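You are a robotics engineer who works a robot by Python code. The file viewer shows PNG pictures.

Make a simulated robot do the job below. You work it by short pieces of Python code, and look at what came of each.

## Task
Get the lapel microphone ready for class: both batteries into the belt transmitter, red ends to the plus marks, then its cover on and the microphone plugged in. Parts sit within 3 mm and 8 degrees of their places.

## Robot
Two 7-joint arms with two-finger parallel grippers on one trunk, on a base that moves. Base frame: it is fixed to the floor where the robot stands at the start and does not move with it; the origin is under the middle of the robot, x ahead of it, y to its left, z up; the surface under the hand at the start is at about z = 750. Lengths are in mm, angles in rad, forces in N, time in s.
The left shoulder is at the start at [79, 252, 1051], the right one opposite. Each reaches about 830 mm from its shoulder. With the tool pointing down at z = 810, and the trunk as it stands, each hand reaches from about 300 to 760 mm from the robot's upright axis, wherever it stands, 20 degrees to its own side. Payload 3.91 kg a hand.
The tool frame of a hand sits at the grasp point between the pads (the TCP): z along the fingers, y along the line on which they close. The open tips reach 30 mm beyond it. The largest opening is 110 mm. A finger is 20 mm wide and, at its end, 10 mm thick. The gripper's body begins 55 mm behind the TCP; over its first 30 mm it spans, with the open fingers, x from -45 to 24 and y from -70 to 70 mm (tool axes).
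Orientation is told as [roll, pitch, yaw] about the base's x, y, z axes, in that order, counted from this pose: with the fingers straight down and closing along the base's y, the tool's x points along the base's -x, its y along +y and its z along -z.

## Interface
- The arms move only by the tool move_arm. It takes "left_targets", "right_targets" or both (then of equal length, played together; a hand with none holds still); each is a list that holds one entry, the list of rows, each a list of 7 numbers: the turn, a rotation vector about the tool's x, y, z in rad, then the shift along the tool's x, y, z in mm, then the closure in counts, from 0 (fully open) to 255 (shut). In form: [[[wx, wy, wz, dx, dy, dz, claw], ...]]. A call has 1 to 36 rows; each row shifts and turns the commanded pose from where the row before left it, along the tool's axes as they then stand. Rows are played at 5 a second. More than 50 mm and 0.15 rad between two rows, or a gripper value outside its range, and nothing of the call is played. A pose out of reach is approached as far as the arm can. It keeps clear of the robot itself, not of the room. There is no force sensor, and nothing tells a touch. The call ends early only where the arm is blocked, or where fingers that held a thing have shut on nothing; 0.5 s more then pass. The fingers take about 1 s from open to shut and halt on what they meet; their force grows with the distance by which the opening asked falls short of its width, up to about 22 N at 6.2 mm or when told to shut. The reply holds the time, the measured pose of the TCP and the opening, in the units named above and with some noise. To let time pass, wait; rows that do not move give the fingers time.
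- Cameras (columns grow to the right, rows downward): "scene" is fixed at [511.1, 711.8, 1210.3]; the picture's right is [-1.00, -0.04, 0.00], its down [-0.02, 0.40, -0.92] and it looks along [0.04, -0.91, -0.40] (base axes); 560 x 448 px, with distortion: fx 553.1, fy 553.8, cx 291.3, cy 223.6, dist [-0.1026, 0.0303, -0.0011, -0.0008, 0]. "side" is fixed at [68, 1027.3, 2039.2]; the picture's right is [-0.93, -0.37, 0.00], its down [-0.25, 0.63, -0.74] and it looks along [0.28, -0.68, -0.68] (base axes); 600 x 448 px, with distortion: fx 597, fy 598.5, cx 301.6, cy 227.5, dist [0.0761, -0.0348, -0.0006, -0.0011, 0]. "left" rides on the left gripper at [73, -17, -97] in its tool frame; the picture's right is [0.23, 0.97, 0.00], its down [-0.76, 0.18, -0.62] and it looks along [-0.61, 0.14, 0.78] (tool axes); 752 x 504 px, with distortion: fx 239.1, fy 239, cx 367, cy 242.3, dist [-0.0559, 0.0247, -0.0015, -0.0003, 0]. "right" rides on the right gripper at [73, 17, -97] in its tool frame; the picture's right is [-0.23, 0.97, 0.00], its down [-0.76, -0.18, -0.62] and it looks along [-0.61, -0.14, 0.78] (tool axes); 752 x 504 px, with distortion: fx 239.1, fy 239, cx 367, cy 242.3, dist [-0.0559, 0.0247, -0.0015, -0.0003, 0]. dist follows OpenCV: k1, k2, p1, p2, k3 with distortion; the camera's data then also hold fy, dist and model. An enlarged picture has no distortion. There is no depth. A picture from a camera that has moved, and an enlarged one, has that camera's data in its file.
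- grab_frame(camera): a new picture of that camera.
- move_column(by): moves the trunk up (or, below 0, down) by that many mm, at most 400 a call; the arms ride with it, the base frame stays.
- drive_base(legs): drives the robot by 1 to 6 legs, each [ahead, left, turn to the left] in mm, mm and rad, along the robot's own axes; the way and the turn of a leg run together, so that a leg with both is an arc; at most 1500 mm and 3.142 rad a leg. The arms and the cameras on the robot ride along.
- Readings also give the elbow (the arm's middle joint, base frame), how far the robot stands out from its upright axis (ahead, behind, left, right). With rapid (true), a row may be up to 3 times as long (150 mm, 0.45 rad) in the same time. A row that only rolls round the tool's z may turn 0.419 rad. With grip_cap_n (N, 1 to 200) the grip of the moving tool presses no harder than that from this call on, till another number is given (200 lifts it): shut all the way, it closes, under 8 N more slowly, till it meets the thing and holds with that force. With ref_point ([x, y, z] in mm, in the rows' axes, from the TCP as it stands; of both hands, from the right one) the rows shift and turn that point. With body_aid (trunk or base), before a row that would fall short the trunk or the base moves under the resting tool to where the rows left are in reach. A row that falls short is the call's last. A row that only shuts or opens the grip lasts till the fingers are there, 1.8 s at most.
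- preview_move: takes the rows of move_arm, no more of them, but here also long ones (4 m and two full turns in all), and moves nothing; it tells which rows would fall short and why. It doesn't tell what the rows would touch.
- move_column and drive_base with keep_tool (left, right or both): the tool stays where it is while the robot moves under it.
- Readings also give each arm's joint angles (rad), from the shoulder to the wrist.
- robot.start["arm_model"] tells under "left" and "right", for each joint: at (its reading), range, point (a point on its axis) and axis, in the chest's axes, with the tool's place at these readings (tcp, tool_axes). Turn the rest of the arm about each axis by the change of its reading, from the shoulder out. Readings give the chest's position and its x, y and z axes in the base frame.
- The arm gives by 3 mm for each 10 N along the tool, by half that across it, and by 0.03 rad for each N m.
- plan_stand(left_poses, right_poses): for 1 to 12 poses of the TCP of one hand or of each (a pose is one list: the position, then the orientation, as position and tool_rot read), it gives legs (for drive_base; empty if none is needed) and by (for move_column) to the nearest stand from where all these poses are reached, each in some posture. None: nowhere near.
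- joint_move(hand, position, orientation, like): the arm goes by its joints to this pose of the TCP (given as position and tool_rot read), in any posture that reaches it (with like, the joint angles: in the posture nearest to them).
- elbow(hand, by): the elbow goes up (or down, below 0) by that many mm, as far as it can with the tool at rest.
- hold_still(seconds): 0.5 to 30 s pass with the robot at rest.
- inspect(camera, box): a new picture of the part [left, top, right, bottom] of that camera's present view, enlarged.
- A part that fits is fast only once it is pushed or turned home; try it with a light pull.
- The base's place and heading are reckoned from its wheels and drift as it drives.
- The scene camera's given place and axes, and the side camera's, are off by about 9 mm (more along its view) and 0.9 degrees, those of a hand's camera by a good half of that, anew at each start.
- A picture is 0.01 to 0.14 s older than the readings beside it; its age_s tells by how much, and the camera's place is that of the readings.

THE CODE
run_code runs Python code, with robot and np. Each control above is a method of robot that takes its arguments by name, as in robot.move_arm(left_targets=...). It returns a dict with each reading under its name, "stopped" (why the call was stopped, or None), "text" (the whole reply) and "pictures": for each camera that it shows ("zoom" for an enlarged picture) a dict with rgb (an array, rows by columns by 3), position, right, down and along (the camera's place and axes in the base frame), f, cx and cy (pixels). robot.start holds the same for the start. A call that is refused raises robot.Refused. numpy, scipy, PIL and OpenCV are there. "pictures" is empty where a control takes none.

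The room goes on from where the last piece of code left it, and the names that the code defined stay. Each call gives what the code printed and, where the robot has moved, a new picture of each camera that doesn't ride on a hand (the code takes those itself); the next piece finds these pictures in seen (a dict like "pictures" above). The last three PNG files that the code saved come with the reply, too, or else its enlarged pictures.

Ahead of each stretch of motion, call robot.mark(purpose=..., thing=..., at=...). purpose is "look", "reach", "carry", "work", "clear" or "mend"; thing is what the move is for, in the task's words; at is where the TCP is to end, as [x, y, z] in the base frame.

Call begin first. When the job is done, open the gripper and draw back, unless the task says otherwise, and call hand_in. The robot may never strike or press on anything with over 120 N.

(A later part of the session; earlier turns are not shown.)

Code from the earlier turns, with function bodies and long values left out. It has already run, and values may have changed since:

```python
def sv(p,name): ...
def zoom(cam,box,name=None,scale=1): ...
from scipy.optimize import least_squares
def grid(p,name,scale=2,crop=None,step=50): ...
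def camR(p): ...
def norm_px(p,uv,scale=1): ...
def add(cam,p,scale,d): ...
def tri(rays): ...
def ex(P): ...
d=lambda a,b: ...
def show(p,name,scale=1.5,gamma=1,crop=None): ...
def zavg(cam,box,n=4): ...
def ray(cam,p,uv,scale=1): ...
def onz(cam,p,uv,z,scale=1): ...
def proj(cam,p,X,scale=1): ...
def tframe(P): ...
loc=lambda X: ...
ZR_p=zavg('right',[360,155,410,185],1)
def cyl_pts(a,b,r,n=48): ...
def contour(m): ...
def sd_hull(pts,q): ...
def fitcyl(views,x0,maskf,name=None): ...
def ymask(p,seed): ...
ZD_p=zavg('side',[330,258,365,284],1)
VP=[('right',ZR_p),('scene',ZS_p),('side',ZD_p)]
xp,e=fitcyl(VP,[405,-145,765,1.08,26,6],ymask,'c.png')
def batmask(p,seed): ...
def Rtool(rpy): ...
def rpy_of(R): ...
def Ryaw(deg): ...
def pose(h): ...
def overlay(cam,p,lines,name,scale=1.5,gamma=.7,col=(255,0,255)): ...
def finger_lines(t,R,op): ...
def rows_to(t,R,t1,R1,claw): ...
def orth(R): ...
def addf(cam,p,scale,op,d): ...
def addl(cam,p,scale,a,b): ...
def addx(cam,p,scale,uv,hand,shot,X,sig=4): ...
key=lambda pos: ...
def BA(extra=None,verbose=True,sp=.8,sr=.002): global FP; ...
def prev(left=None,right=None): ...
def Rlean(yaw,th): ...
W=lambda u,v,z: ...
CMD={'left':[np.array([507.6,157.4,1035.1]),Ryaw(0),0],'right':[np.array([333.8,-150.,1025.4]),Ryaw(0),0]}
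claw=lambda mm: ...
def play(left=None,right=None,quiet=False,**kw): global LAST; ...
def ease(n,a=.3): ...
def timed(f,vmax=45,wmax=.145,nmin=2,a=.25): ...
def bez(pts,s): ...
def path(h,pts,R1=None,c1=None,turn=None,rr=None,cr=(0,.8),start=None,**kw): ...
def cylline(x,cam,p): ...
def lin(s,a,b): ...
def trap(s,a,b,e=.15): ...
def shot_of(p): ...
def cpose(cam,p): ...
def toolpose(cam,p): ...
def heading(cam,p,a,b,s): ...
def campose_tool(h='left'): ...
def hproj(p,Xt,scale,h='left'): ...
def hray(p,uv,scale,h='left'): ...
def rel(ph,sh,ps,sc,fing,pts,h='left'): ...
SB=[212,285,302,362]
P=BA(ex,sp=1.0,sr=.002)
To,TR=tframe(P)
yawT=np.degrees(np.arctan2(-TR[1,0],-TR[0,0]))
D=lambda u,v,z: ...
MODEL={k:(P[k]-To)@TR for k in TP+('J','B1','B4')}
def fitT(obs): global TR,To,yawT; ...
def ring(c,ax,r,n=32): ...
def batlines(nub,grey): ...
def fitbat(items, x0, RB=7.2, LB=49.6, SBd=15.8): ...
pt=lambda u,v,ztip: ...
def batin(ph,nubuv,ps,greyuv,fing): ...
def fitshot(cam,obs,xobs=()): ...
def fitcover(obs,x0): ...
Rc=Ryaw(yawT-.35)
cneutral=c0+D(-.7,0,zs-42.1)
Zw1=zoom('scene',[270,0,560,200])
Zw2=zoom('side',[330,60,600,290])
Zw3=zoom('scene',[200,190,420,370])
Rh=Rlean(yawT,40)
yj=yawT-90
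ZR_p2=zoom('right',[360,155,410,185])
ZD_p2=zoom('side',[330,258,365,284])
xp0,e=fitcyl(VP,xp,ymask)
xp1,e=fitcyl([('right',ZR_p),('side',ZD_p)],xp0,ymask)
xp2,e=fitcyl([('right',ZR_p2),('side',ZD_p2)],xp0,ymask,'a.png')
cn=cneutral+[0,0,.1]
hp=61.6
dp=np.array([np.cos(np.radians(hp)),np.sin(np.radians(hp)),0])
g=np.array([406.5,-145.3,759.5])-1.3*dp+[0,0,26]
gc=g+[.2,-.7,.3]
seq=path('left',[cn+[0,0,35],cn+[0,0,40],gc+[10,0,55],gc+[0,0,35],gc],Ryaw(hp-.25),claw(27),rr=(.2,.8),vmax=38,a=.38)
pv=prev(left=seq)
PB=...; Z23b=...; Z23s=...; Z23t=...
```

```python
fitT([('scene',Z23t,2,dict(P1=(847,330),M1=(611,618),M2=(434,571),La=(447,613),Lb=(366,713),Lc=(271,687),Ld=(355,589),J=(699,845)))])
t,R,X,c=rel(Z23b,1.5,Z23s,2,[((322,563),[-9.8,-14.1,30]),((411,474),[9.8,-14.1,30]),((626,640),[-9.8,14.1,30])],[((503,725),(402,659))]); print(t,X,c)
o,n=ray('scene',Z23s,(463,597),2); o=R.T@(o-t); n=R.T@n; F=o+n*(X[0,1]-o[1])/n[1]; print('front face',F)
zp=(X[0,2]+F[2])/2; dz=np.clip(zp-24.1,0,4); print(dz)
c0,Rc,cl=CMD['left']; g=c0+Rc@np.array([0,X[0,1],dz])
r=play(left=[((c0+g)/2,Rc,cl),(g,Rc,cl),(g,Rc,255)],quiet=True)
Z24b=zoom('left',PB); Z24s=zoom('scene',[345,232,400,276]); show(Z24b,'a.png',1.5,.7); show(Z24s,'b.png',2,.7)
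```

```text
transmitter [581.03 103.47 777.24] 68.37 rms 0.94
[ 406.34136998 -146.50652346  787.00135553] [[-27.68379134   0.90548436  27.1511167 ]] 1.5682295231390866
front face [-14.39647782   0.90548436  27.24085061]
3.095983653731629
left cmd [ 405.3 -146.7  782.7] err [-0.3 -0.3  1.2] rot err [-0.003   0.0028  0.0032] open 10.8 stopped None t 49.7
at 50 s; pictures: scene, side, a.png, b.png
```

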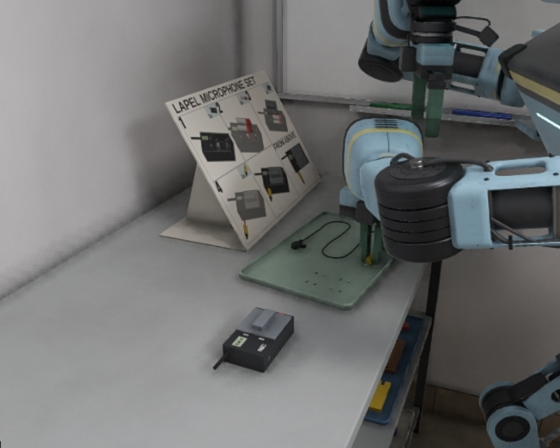

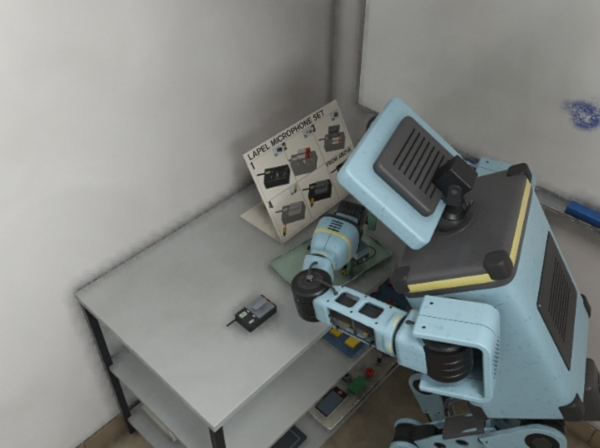

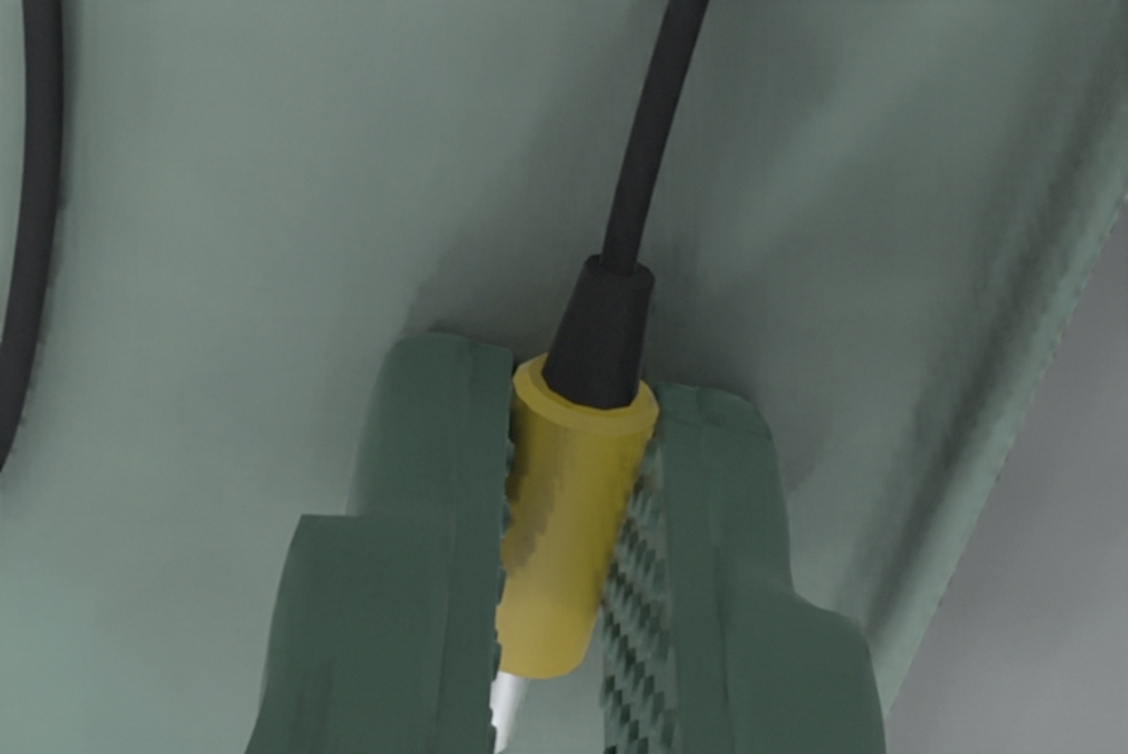

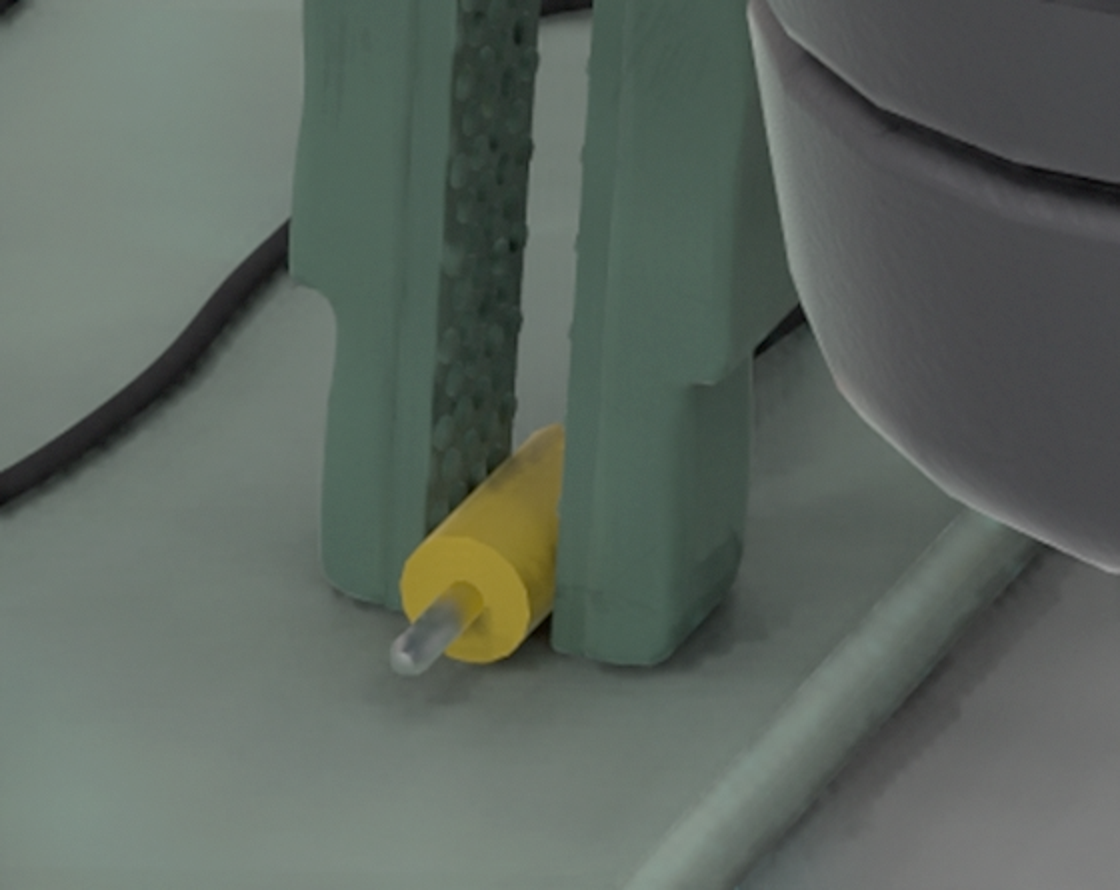

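```python
yj=yawT-90; g=CMD['left'][0]; JL=MODEL['J']; print(JL)
h1=W(JL[0],-65.5,JL[2]+24.1)+D(.8,1.0,.3)
seq=path('left',[g+[0,0,35],g+[0,0,40],h1+D(10,-35,40),h1+D(0,-22,2),h1],Ryaw(yj),rr=(.3,.9),vmax=32,a=.35); print(len(seq),[np.round(q[0]).tolist() for q in seq])
pv=prev(left=seq); print(pv)
if pv.startswith('every'):
    robot.mark(purpose='carry',thing='microphone plug',at=[float(v) for v in h1])
    r=play(left=seq)
    JB=[305,190,425,285]; JS=[255,325,320,377]
    Z25b=zoom('left',JB); Z25s=zoom('scene',JS); L25=robot.grab_frame(camera='left')['pictures']['left']
    show(Z25b,'a.png',1.5,.6); show(Z25s,'b.png',2,.6); show(L25,'c.png',1.5,.7)
```

```text
[-34.99514872 -30.37919433 -13.18026157]
21 [[405.0, -147.0, 785.0], [405.0, -146.0, 791.0], [407.0, -142.0, 800.0], [410.0, -130.0, 807.0], [416.0, -112.0, 812.0], [423.0, -90.0, 815.0], [431.0, -65.0, 816.0], [440.0, -38.0, 817.0], [449.0, -10.0, 817.0], [458.0, 19.0, 816.0], [468.0, 47.0, 814.0], [478.0, 73.0, 812.0], [488.0, 98.0, 809.0], [496.0, 118.0, 806.0], [504.0, 134.0, 803.0], [509.0, 144.0, 800.0], [514.0, 150.0, 798.0], [519.0, 156.0, 795.0], [526.0, 160.0, 791.0], [532.0, 160.0, 789.0], [534.0, 159.0, 788.0]]
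every row is in reach
left cmd [533.7 159.  788.5] err [-0.6 -0.   0.2] rot err [-0.0002  0.0022  0.0016] open 10.8 stopped None t 54.2
time_s: 54.2
left_position: [533.1, 159.0, 788.7]
left_tool_rot: [-0.001, 0.002, -0.376]
left_opening: 10.8
left_joint angles: [2.011, 0.607, -1.595, 1.693, 1.449, -1.484, 0.716]
left_elbow: [366.6, 422.0, 1008.6]
right_position: [334.1, -149.9, 1025.9]
right_tool_rot: [-0.001, 0.002, 0.0]
right_opening: 109.7
right_joint angles: [2.197, 0.623, -0.997, 2.286, 2.026, -1.983, 1.773]
right_elbow: [361.7, -427.0, 1078.0]
left joints allow a turn about the tool's z of: [3.665, -2.269]
trunk travel left (down, up): [-312.0, 203.0]
robot x, y, heading: [2.6, -4.3, -0.001]
stands out: [584.0, 314.0, 483.0, 502.0]
chest position: [62.5, 0.0, 1060.9]
chest axes: [[0.8386, 0.0, -0.5447], [0.0, 1.0, 0.0], [0.5447, 0.0, 0.8386]]
at 54 s; pictures: scene, side, a.png, b.png, c.png
```

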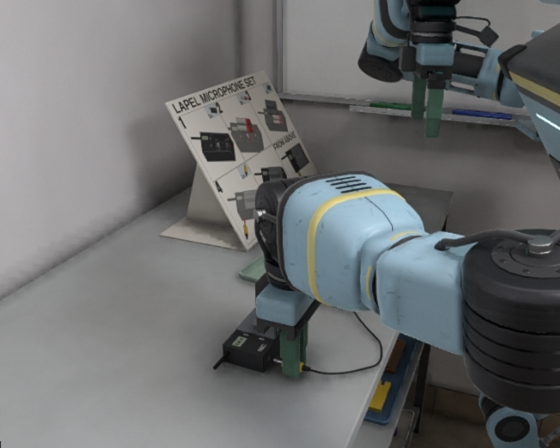

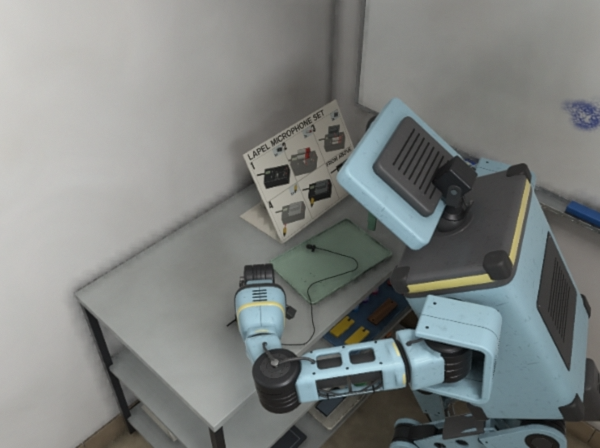

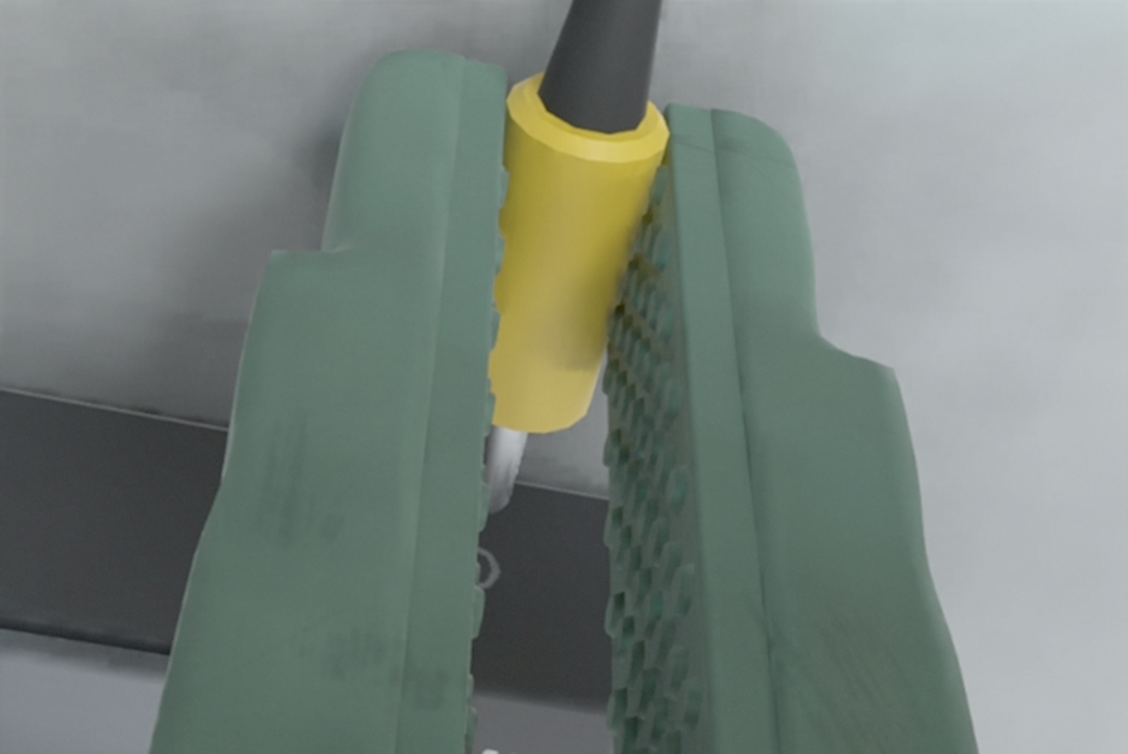

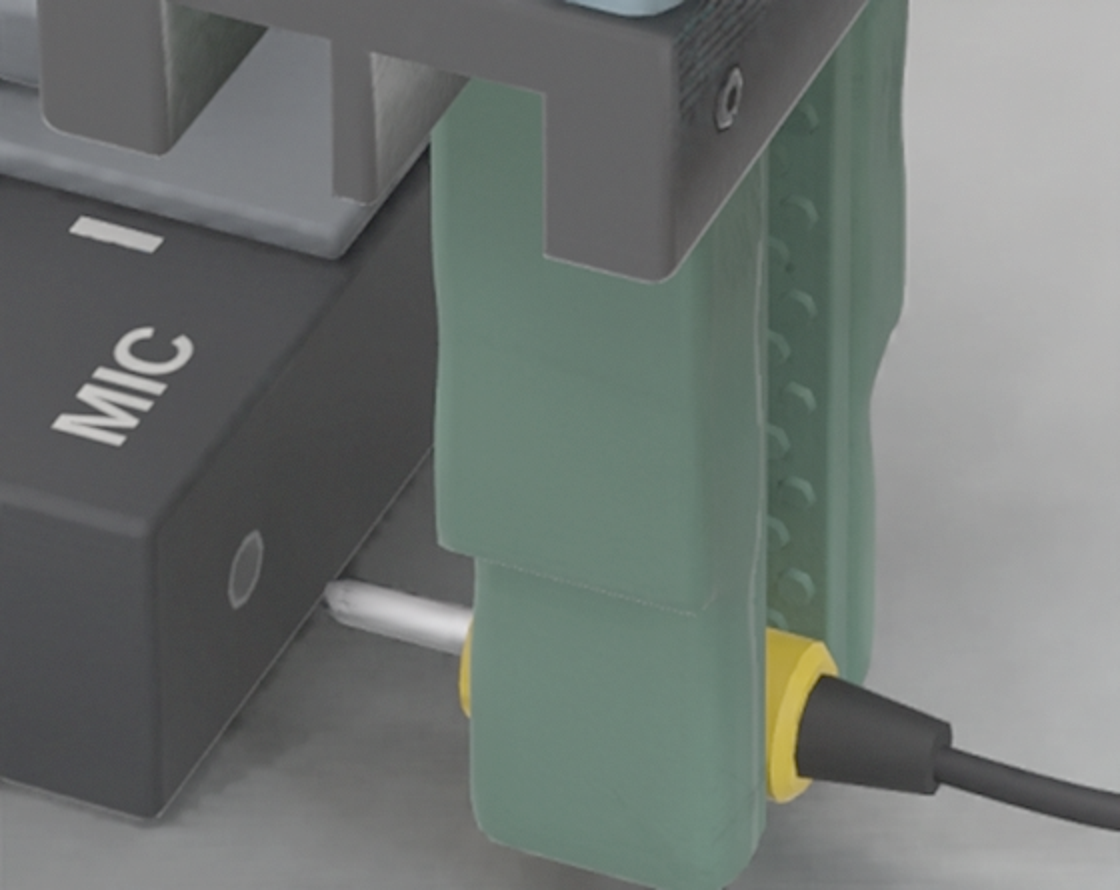

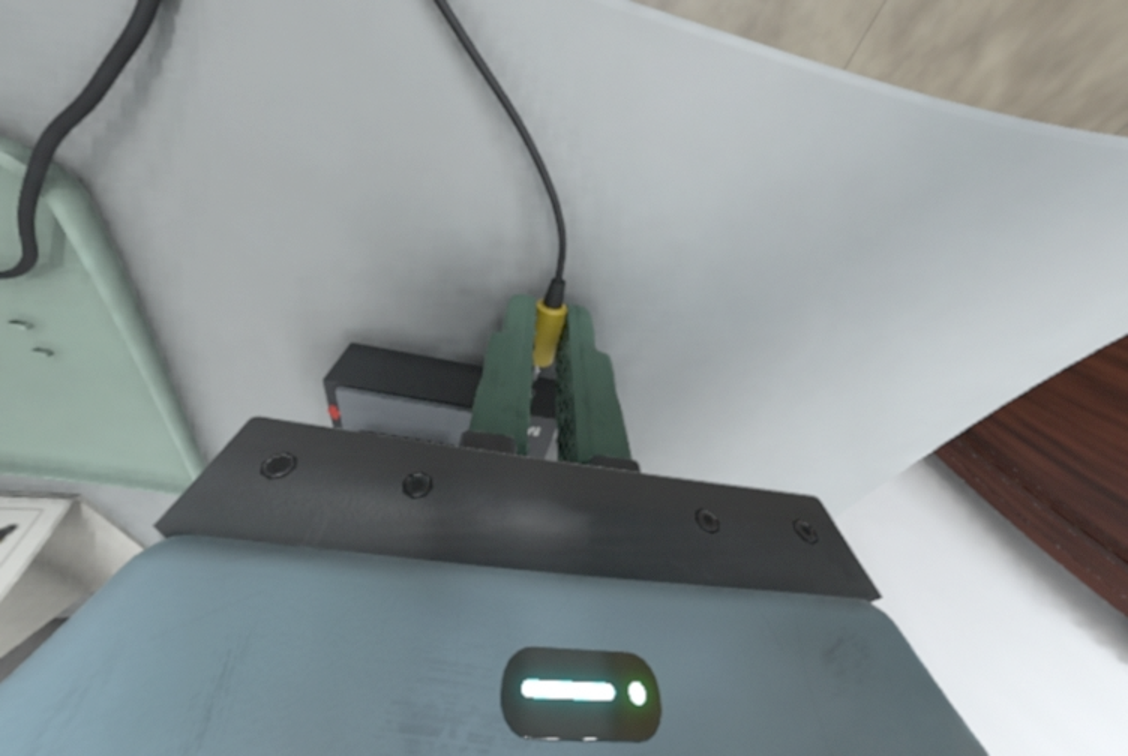

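```python
Z26d=zoom('side',[260,215,400,355]); Z26r=zoom('right',[290,100,620,280]); show(Z26d,'a.png',2,.7); show(Z26r,'b.png',1.5,.7)
Rh=Rlean(yawT,40)
for ut in (20,10,0,-10,-20):
    tip=W(ut,0,-15.5); th_=tip-Rh[:,2]*30
    print(ut,prev(right=[(th_-Rh[:,2]*70,Rh,60),(th_,Rh,60)]))
```

```text
20 every row is in reach
10 every row is in reach
0 every row is in reach
-10 every row is in reach
-20 every row is in reach
at 54 s; pictures: scene, side, a.png, b.png
```

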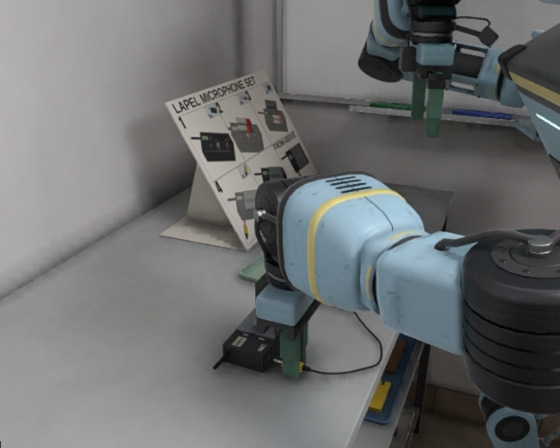

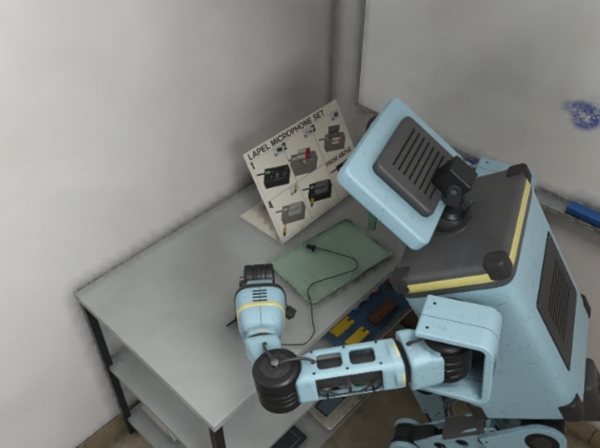

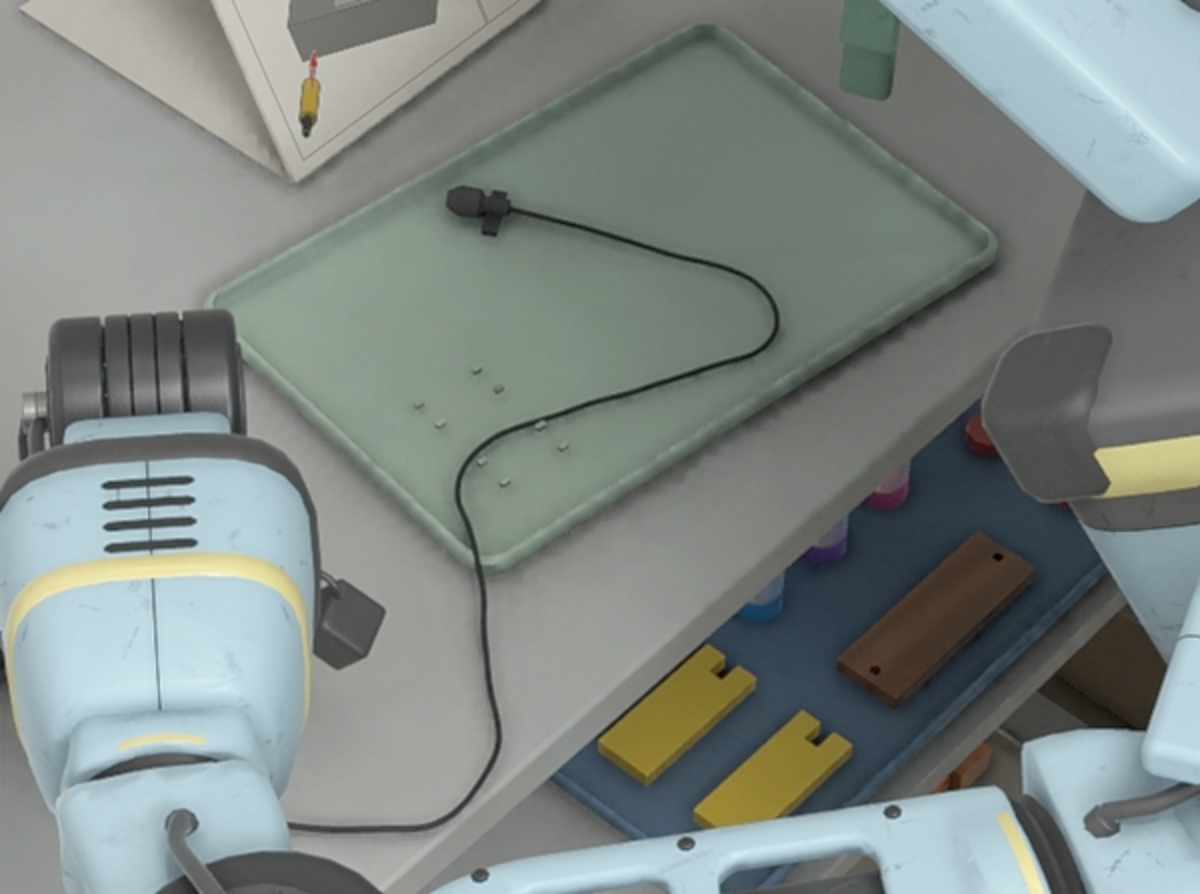

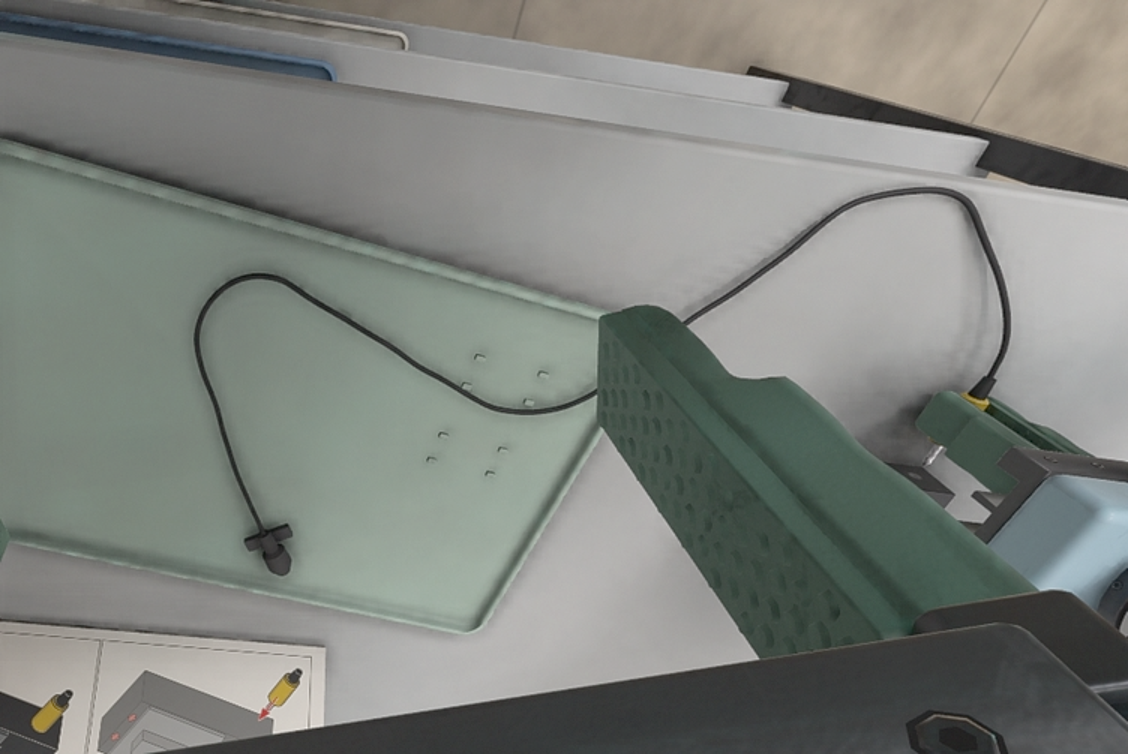

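```python
tip=W(12,0,-15.5); th_=tip-Rh[:,2]*30
seq=path('right',[th_-Rh[:,2]*150+[0,0,10],th_-Rh[:,2]*70+[0,0,10],th_],Rh,claw(84),rr=(0,.7),vmax=40,a=.3); print(len(seq),[np.round(q[0]).tolist() for q in seq])
pv=prev(right=seq); print(pv)
if pv.startswith('every'):
    robot.mark(purpose='reach',thing='belt transmitter',at=[float(v) for v in th_])
    r=play(right=seq)
    R27=robot.grab_frame(camera='right')['pictures']['right']; RB=[255,150,505,320]; Z27=zoom('right',RB); t,R=toolpose('right',Z27); print(loc(t),loc(th_))
    overlay('right',Z27,finger_lines(t,R,r['right_opening']+1.4)+[[To+TR@MODEL[k]] for k in ('P1','P2','T1','T2','B1')],'a.png',1.5,.6)
    Z27l=zoom('left',[130,150,430,330]); show(Z27l,'b.png',1.5,.7)
```

```text
18 [[337.0, -148.0, 1024.0], [345.0, -143.0, 1019.0], [359.0, -133.0, 1011.0], [378.0, -120.0, 999.0], [402.0, -103.0, 984.0], [429.0, -83.0, 965.0], [453.0, -63.0, 947.0], [475.0, -46.0, 930.0], [493.0, -30.0, 914.0], [508.0, -15.0, 899.0], [521.0, -2.0, 884.0], [532.0, 10.0, 871.0], [542.0, 23.0, 855.0], [554.0, 42.0, 831.0], [562.0, 56.0, 811.0], [566.0, 66.0, 797.0], [569.0, 72.0, 788.0], [569.0, 74.0, 785.0]]
every row is in reach
right cmd [569.5  74.4 784.7] err [ 1.6  0.6 -0.9] rot err [-0.0034 -0.0028 -0.0044] open 85.0 stopped None t 58.2
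time_s: 58.2
left_position: [533.0, 159.0, 788.8]
left_tool_rot: [-0.001, 0.002, -0.376]
left_opening: 10.8
left_joint angles: [2.009, 0.607, -1.595, 1.695, 1.449, -1.482, 0.717]
left_elbow: [366.6, 422.0, 1008.6]
right_position: [571.1, 75.0, 783.8]
right_tool_rot: [-0.005, -0.696, 1.192]
right_opening: 85.0
right_joint angles: [1.805, 0.279, -1.463, 1.506, 1.222, -0.864, 0.026]
right_elbow: [390.9, -315.2, 945.0]
right joints allow a turn about the tool's z of: [3.665, -3.142]
trunk travel left (down, up): [-312.0, 203.0]
robot x, y, heading: [2.6, -4.3, -0.001]
stands out: [629.0, 314.0, 483.0, 381.0]
chest position: [62.4, 0.1, 1061.1]
chest axes: [[0.8387, -0.0001, -0.5445], [0.0, 1.0, -0.0001], [0.5445, 0.0001, 0.8387]]
[29.1 -0.5  6.5] [31.3 -0.   7.5]
at 58 s; pictures: scene, side, a.png, b.png
```

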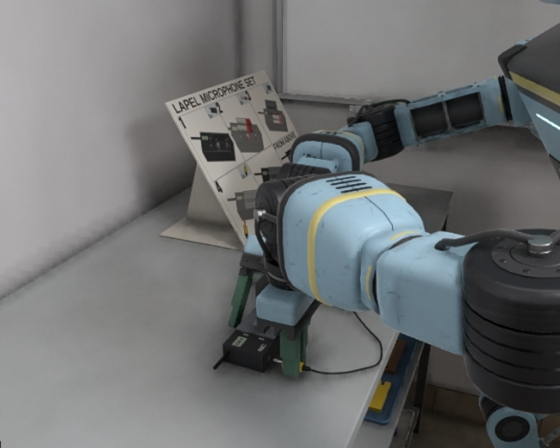

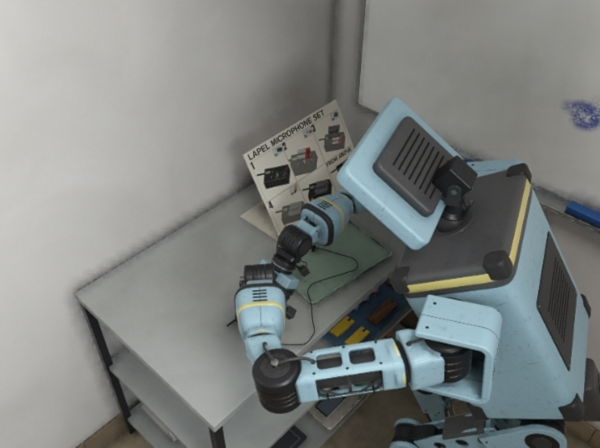

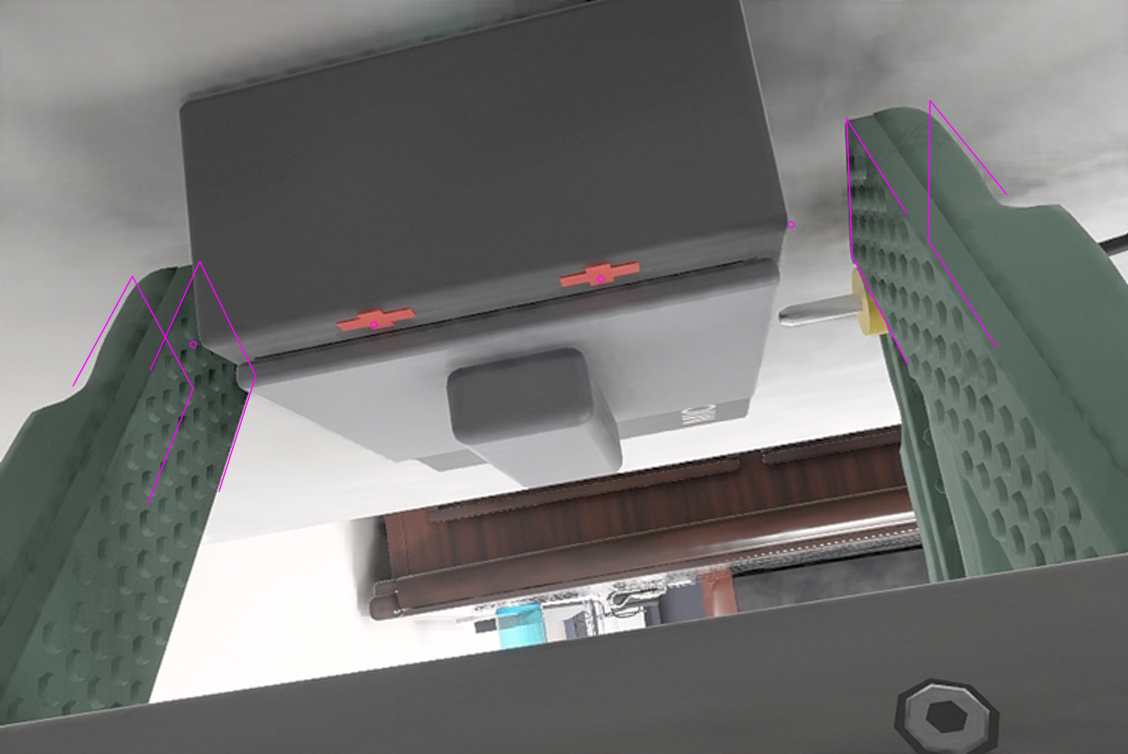

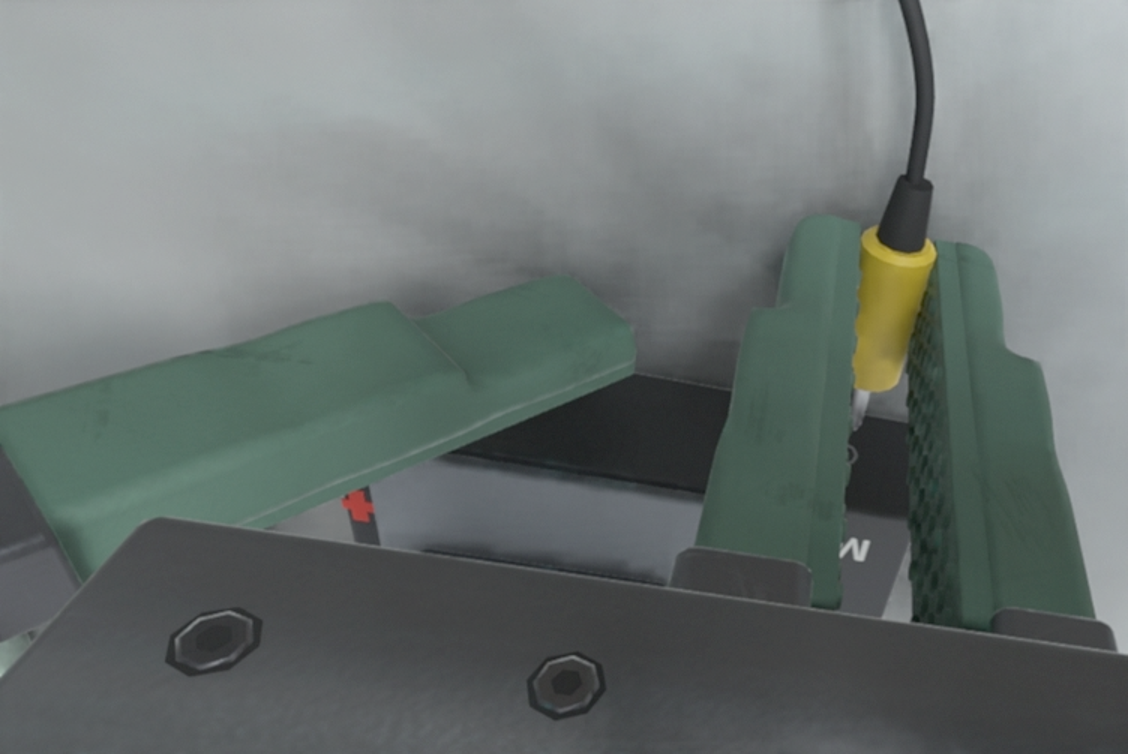

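```python
print(prev(left=[(CMD['left'][0]+D(0,32,0),CMD['left'][1],255)]))
c=CMD['right']; r=play(right=[(c[0],c[1],255)],quiet=True)
JB=[335,215,395,275]; JS=[258,343,298,375]
Z28b=zoom('left',JB); Z28s=zoom('scene',JS); Z28r=zoom('right',[405,200,465,245]); Z28t=zoom('scene',SB)
show(Z28b,'a.png',1.5,.6); show(Z28s,'b.png',2,.6); overlay('scene',Z28t,[[To+TR@MODEL[k]] for k in ('M1','M2','Lb','Lc','J')],'c.png',2,.6);
```

```text
every row is in reach
right cmd [569.5  74.4 784.7] err [ 1.5  0.5 -0.9] rot err [-0.0034 -0.0028 -0.0044] open 59.7 stopped None t 59.2
at 59 s; pictures: scene, side, a.png, b.png, c.png
```

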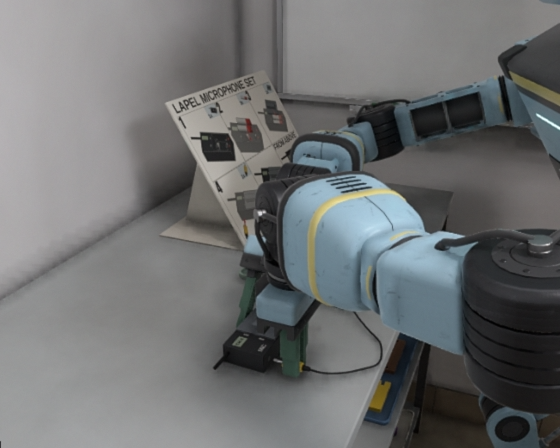

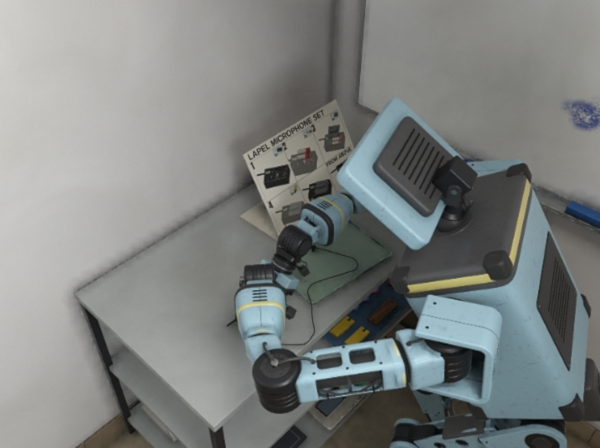

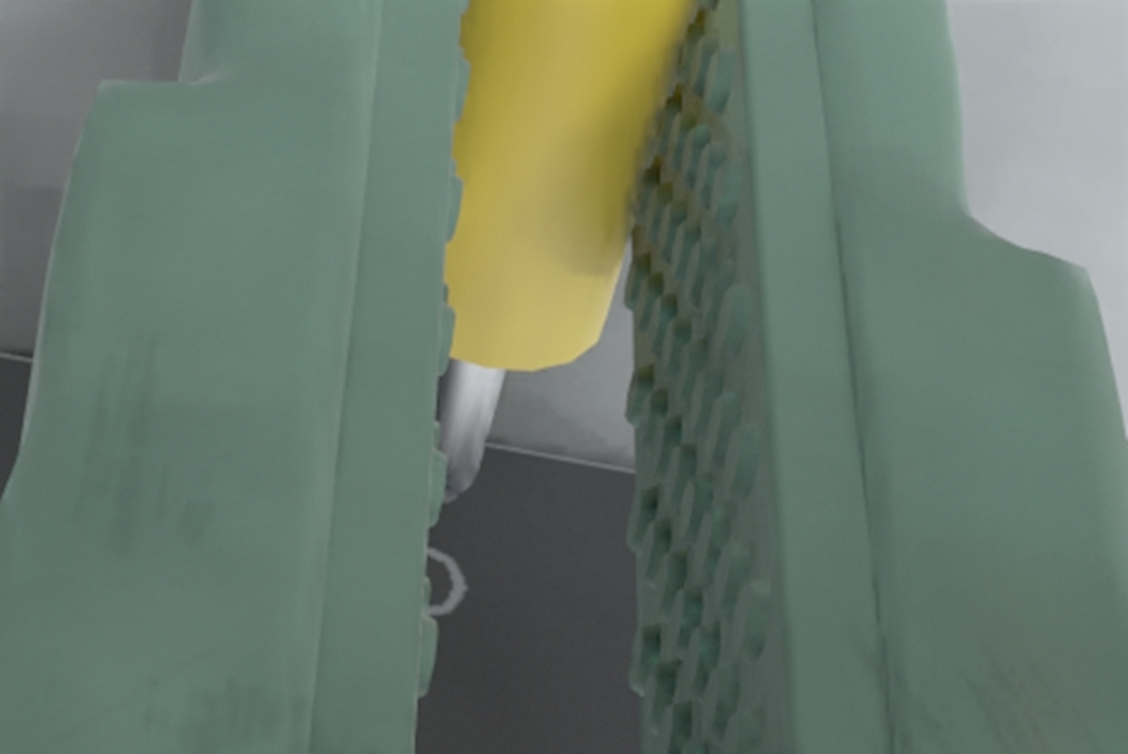

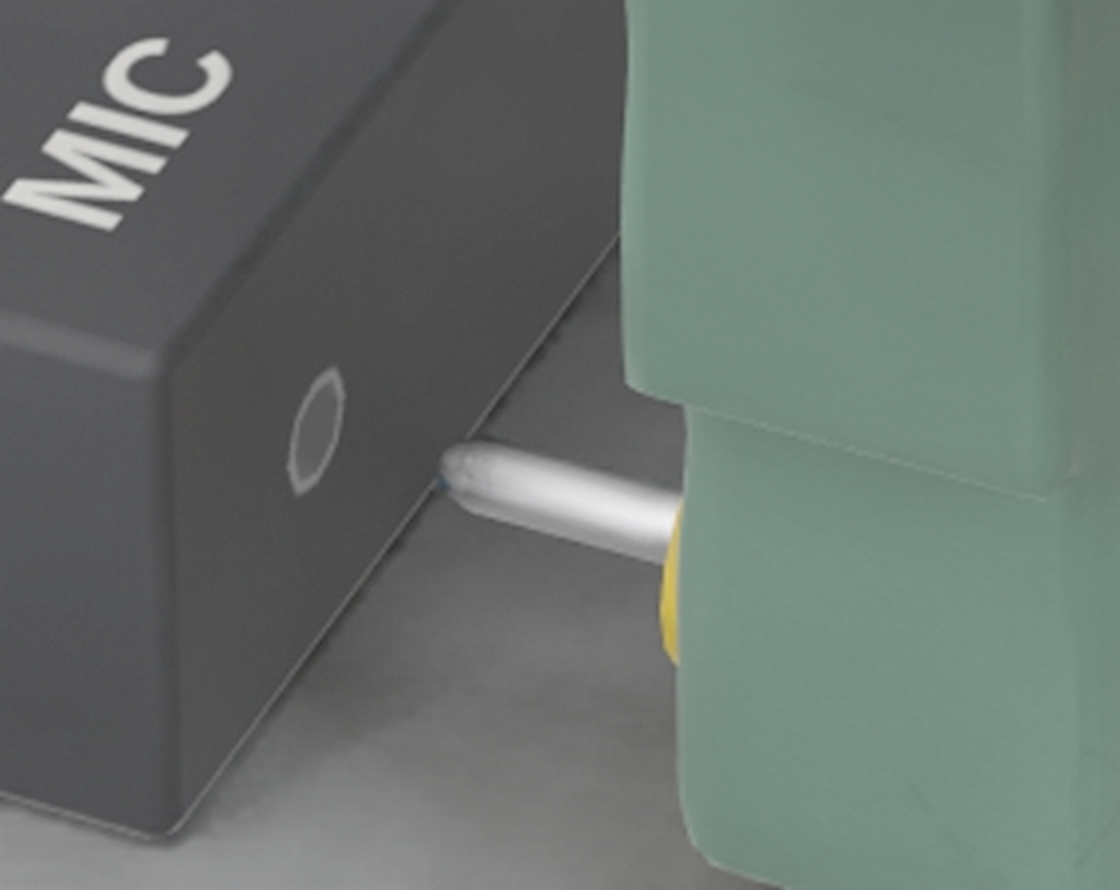

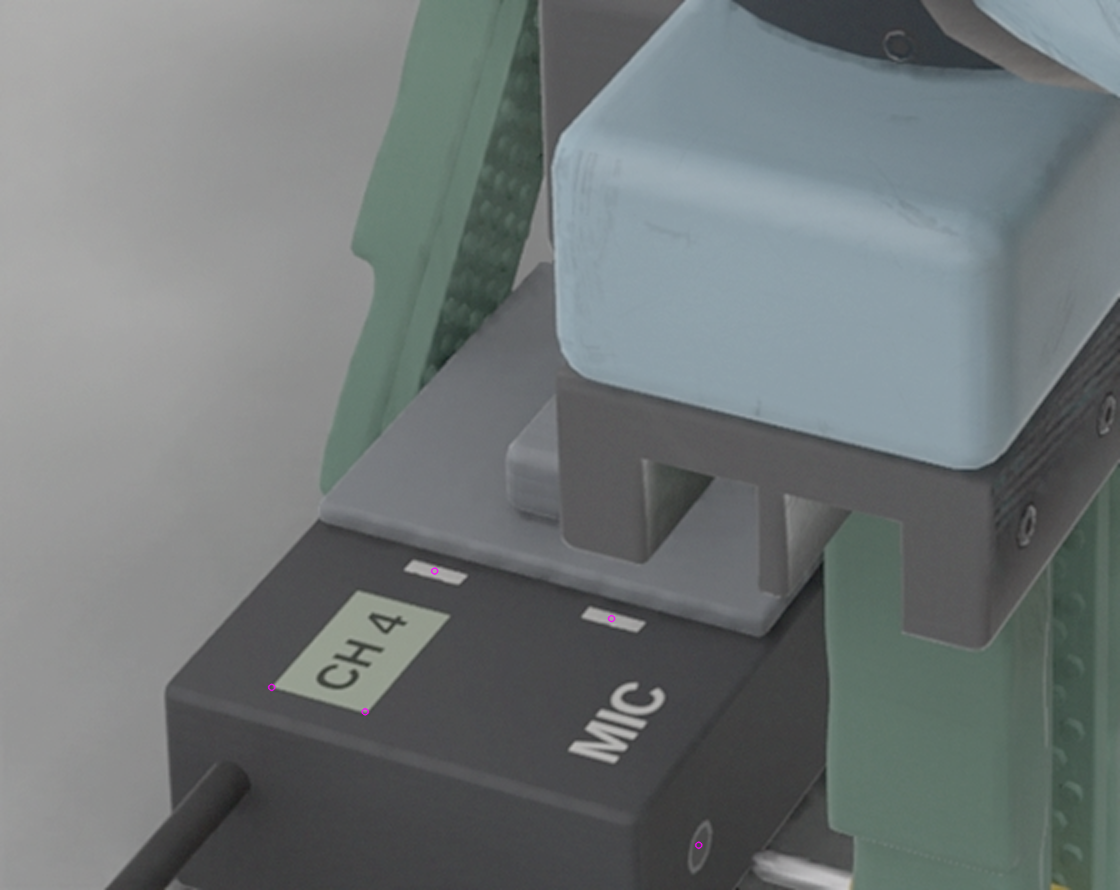

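```python
fitT([('scene',Z28t,2,dict(M1=(614,620),M2=(436,572),La=(450,615),Lb=(368,714),Lc=(274,689),Ld=(357,590),J=(701,847)))])
def ringres(c,ax,rr,cam,p,q,s):
    o,n=ray(cam,p,q,s); Q=ring(c,ax,rr,720)-o; E=Q-np.outer(Q@n,n); dd=np.linalg.norm(E,axis=1); i=dd.argmin()%720
    tg=E[i+1]-E[i-2 if i==0 else i-1]; nr=np.cross(tg,n); nr/=np.linalg.norm(nr); cc=c-o; cc=cc-(cc@n)*n
    return E[i]@nr*np.sign(nr@(E[i]-cc))
jo=[('left',Z28b,1.5,q) for q in ((430,548),(452,560),(466,587),(456,607),(433,616))]+[('scene',Z28s,2,q) for q in ((334,366),(346,397),(340,441),(320,481),(298,496),(286,463),(292,419),(311,381))]
s=least_squares(lambda x:[ringres(W(*x[:3]),TR[:,1],x[3],c,p,q,sc) for c,p,sc,q in jo],np.r_[JL,3.2]); Jf=s.x; print('jack',Jf.round(2),np.sqrt(np.mean(s.fun**2)))
po=[('left',Z28b,1.5,q) for q in ((505,374),(495,410),(485,445))]+[('scene',Z28s,2,q) for q in ((490,443),(580,465),(678,491),(478,513),(570,539),(662,564))]
def pres(x):
    tp=W(*x[:3]); ax=TR@np.array([x[3],1,x[4]]); ax/=np.linalg.norm(ax); r=[]
    for c,p,sc,q in po:
        o,n=ray(c,p,q,sc); m=np.cross(n,ax); r.append(abs((tp-o)@m)/np.linalg.norm(m)-x[5])
    r+=list((proj('scene',Z28s,tp,2)[0]-(447,470))/30)
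    r+=list((proj('scene',Z25s,tp-ax*x[6],2)[0]-(942,759))/15)
    r+=list((proj('left',Z27l,tp-ax*x[6],1.5)[0]-(916,181))/8)
    return r
s=least_squares(pres,[-35,-38,-13,0,0,1.75,50]); Pf=s.x; print('pin tip',Pf.round(3),np.sqrt(np.mean(s.fun**2)))
t,R=toolpose('left',Z28b); print('tip in tool',R.T@(W(*Pf[:3])-t),'tcp',loc(t),'cmd',loc(CMD['left'][0]))
ax=TR@np.array([Pf[3],1,Pf[4]]); LL=[ring(W(*Jf[:3]),TR[:,1],Jf[3]),[W(*Pf[:3])-12*ax,W(*Pf[:3])+ax*(Jf[1]-Pf[1])],[W(*Jf[:3])]]
overlay('left',Z28b,LL,'a.png',1.5,.6); overlay('scene',Z28s,LL,'b.png',2,.6); overlay('right',Z28r,LL,'c.png',1.5,.6);
```

```text
transmitter [580.82 103.74 777.24] 68.52 rms 0.8
jack [-33.76 -29.62 -13.48   3.29] 0.4219717827824734
pin tip [-34.402 -36.789 -14.01   -0.007  -0.012   1.658  49.328] 0.20175857871253738
tip in tool [-27.678252     0.41155314  25.63592248] tcp [-34.  -64.4  11.7] cmd [-34.2 -64.1  11.2]
at 59 s; pictures: a.png, b.png, c.png
```

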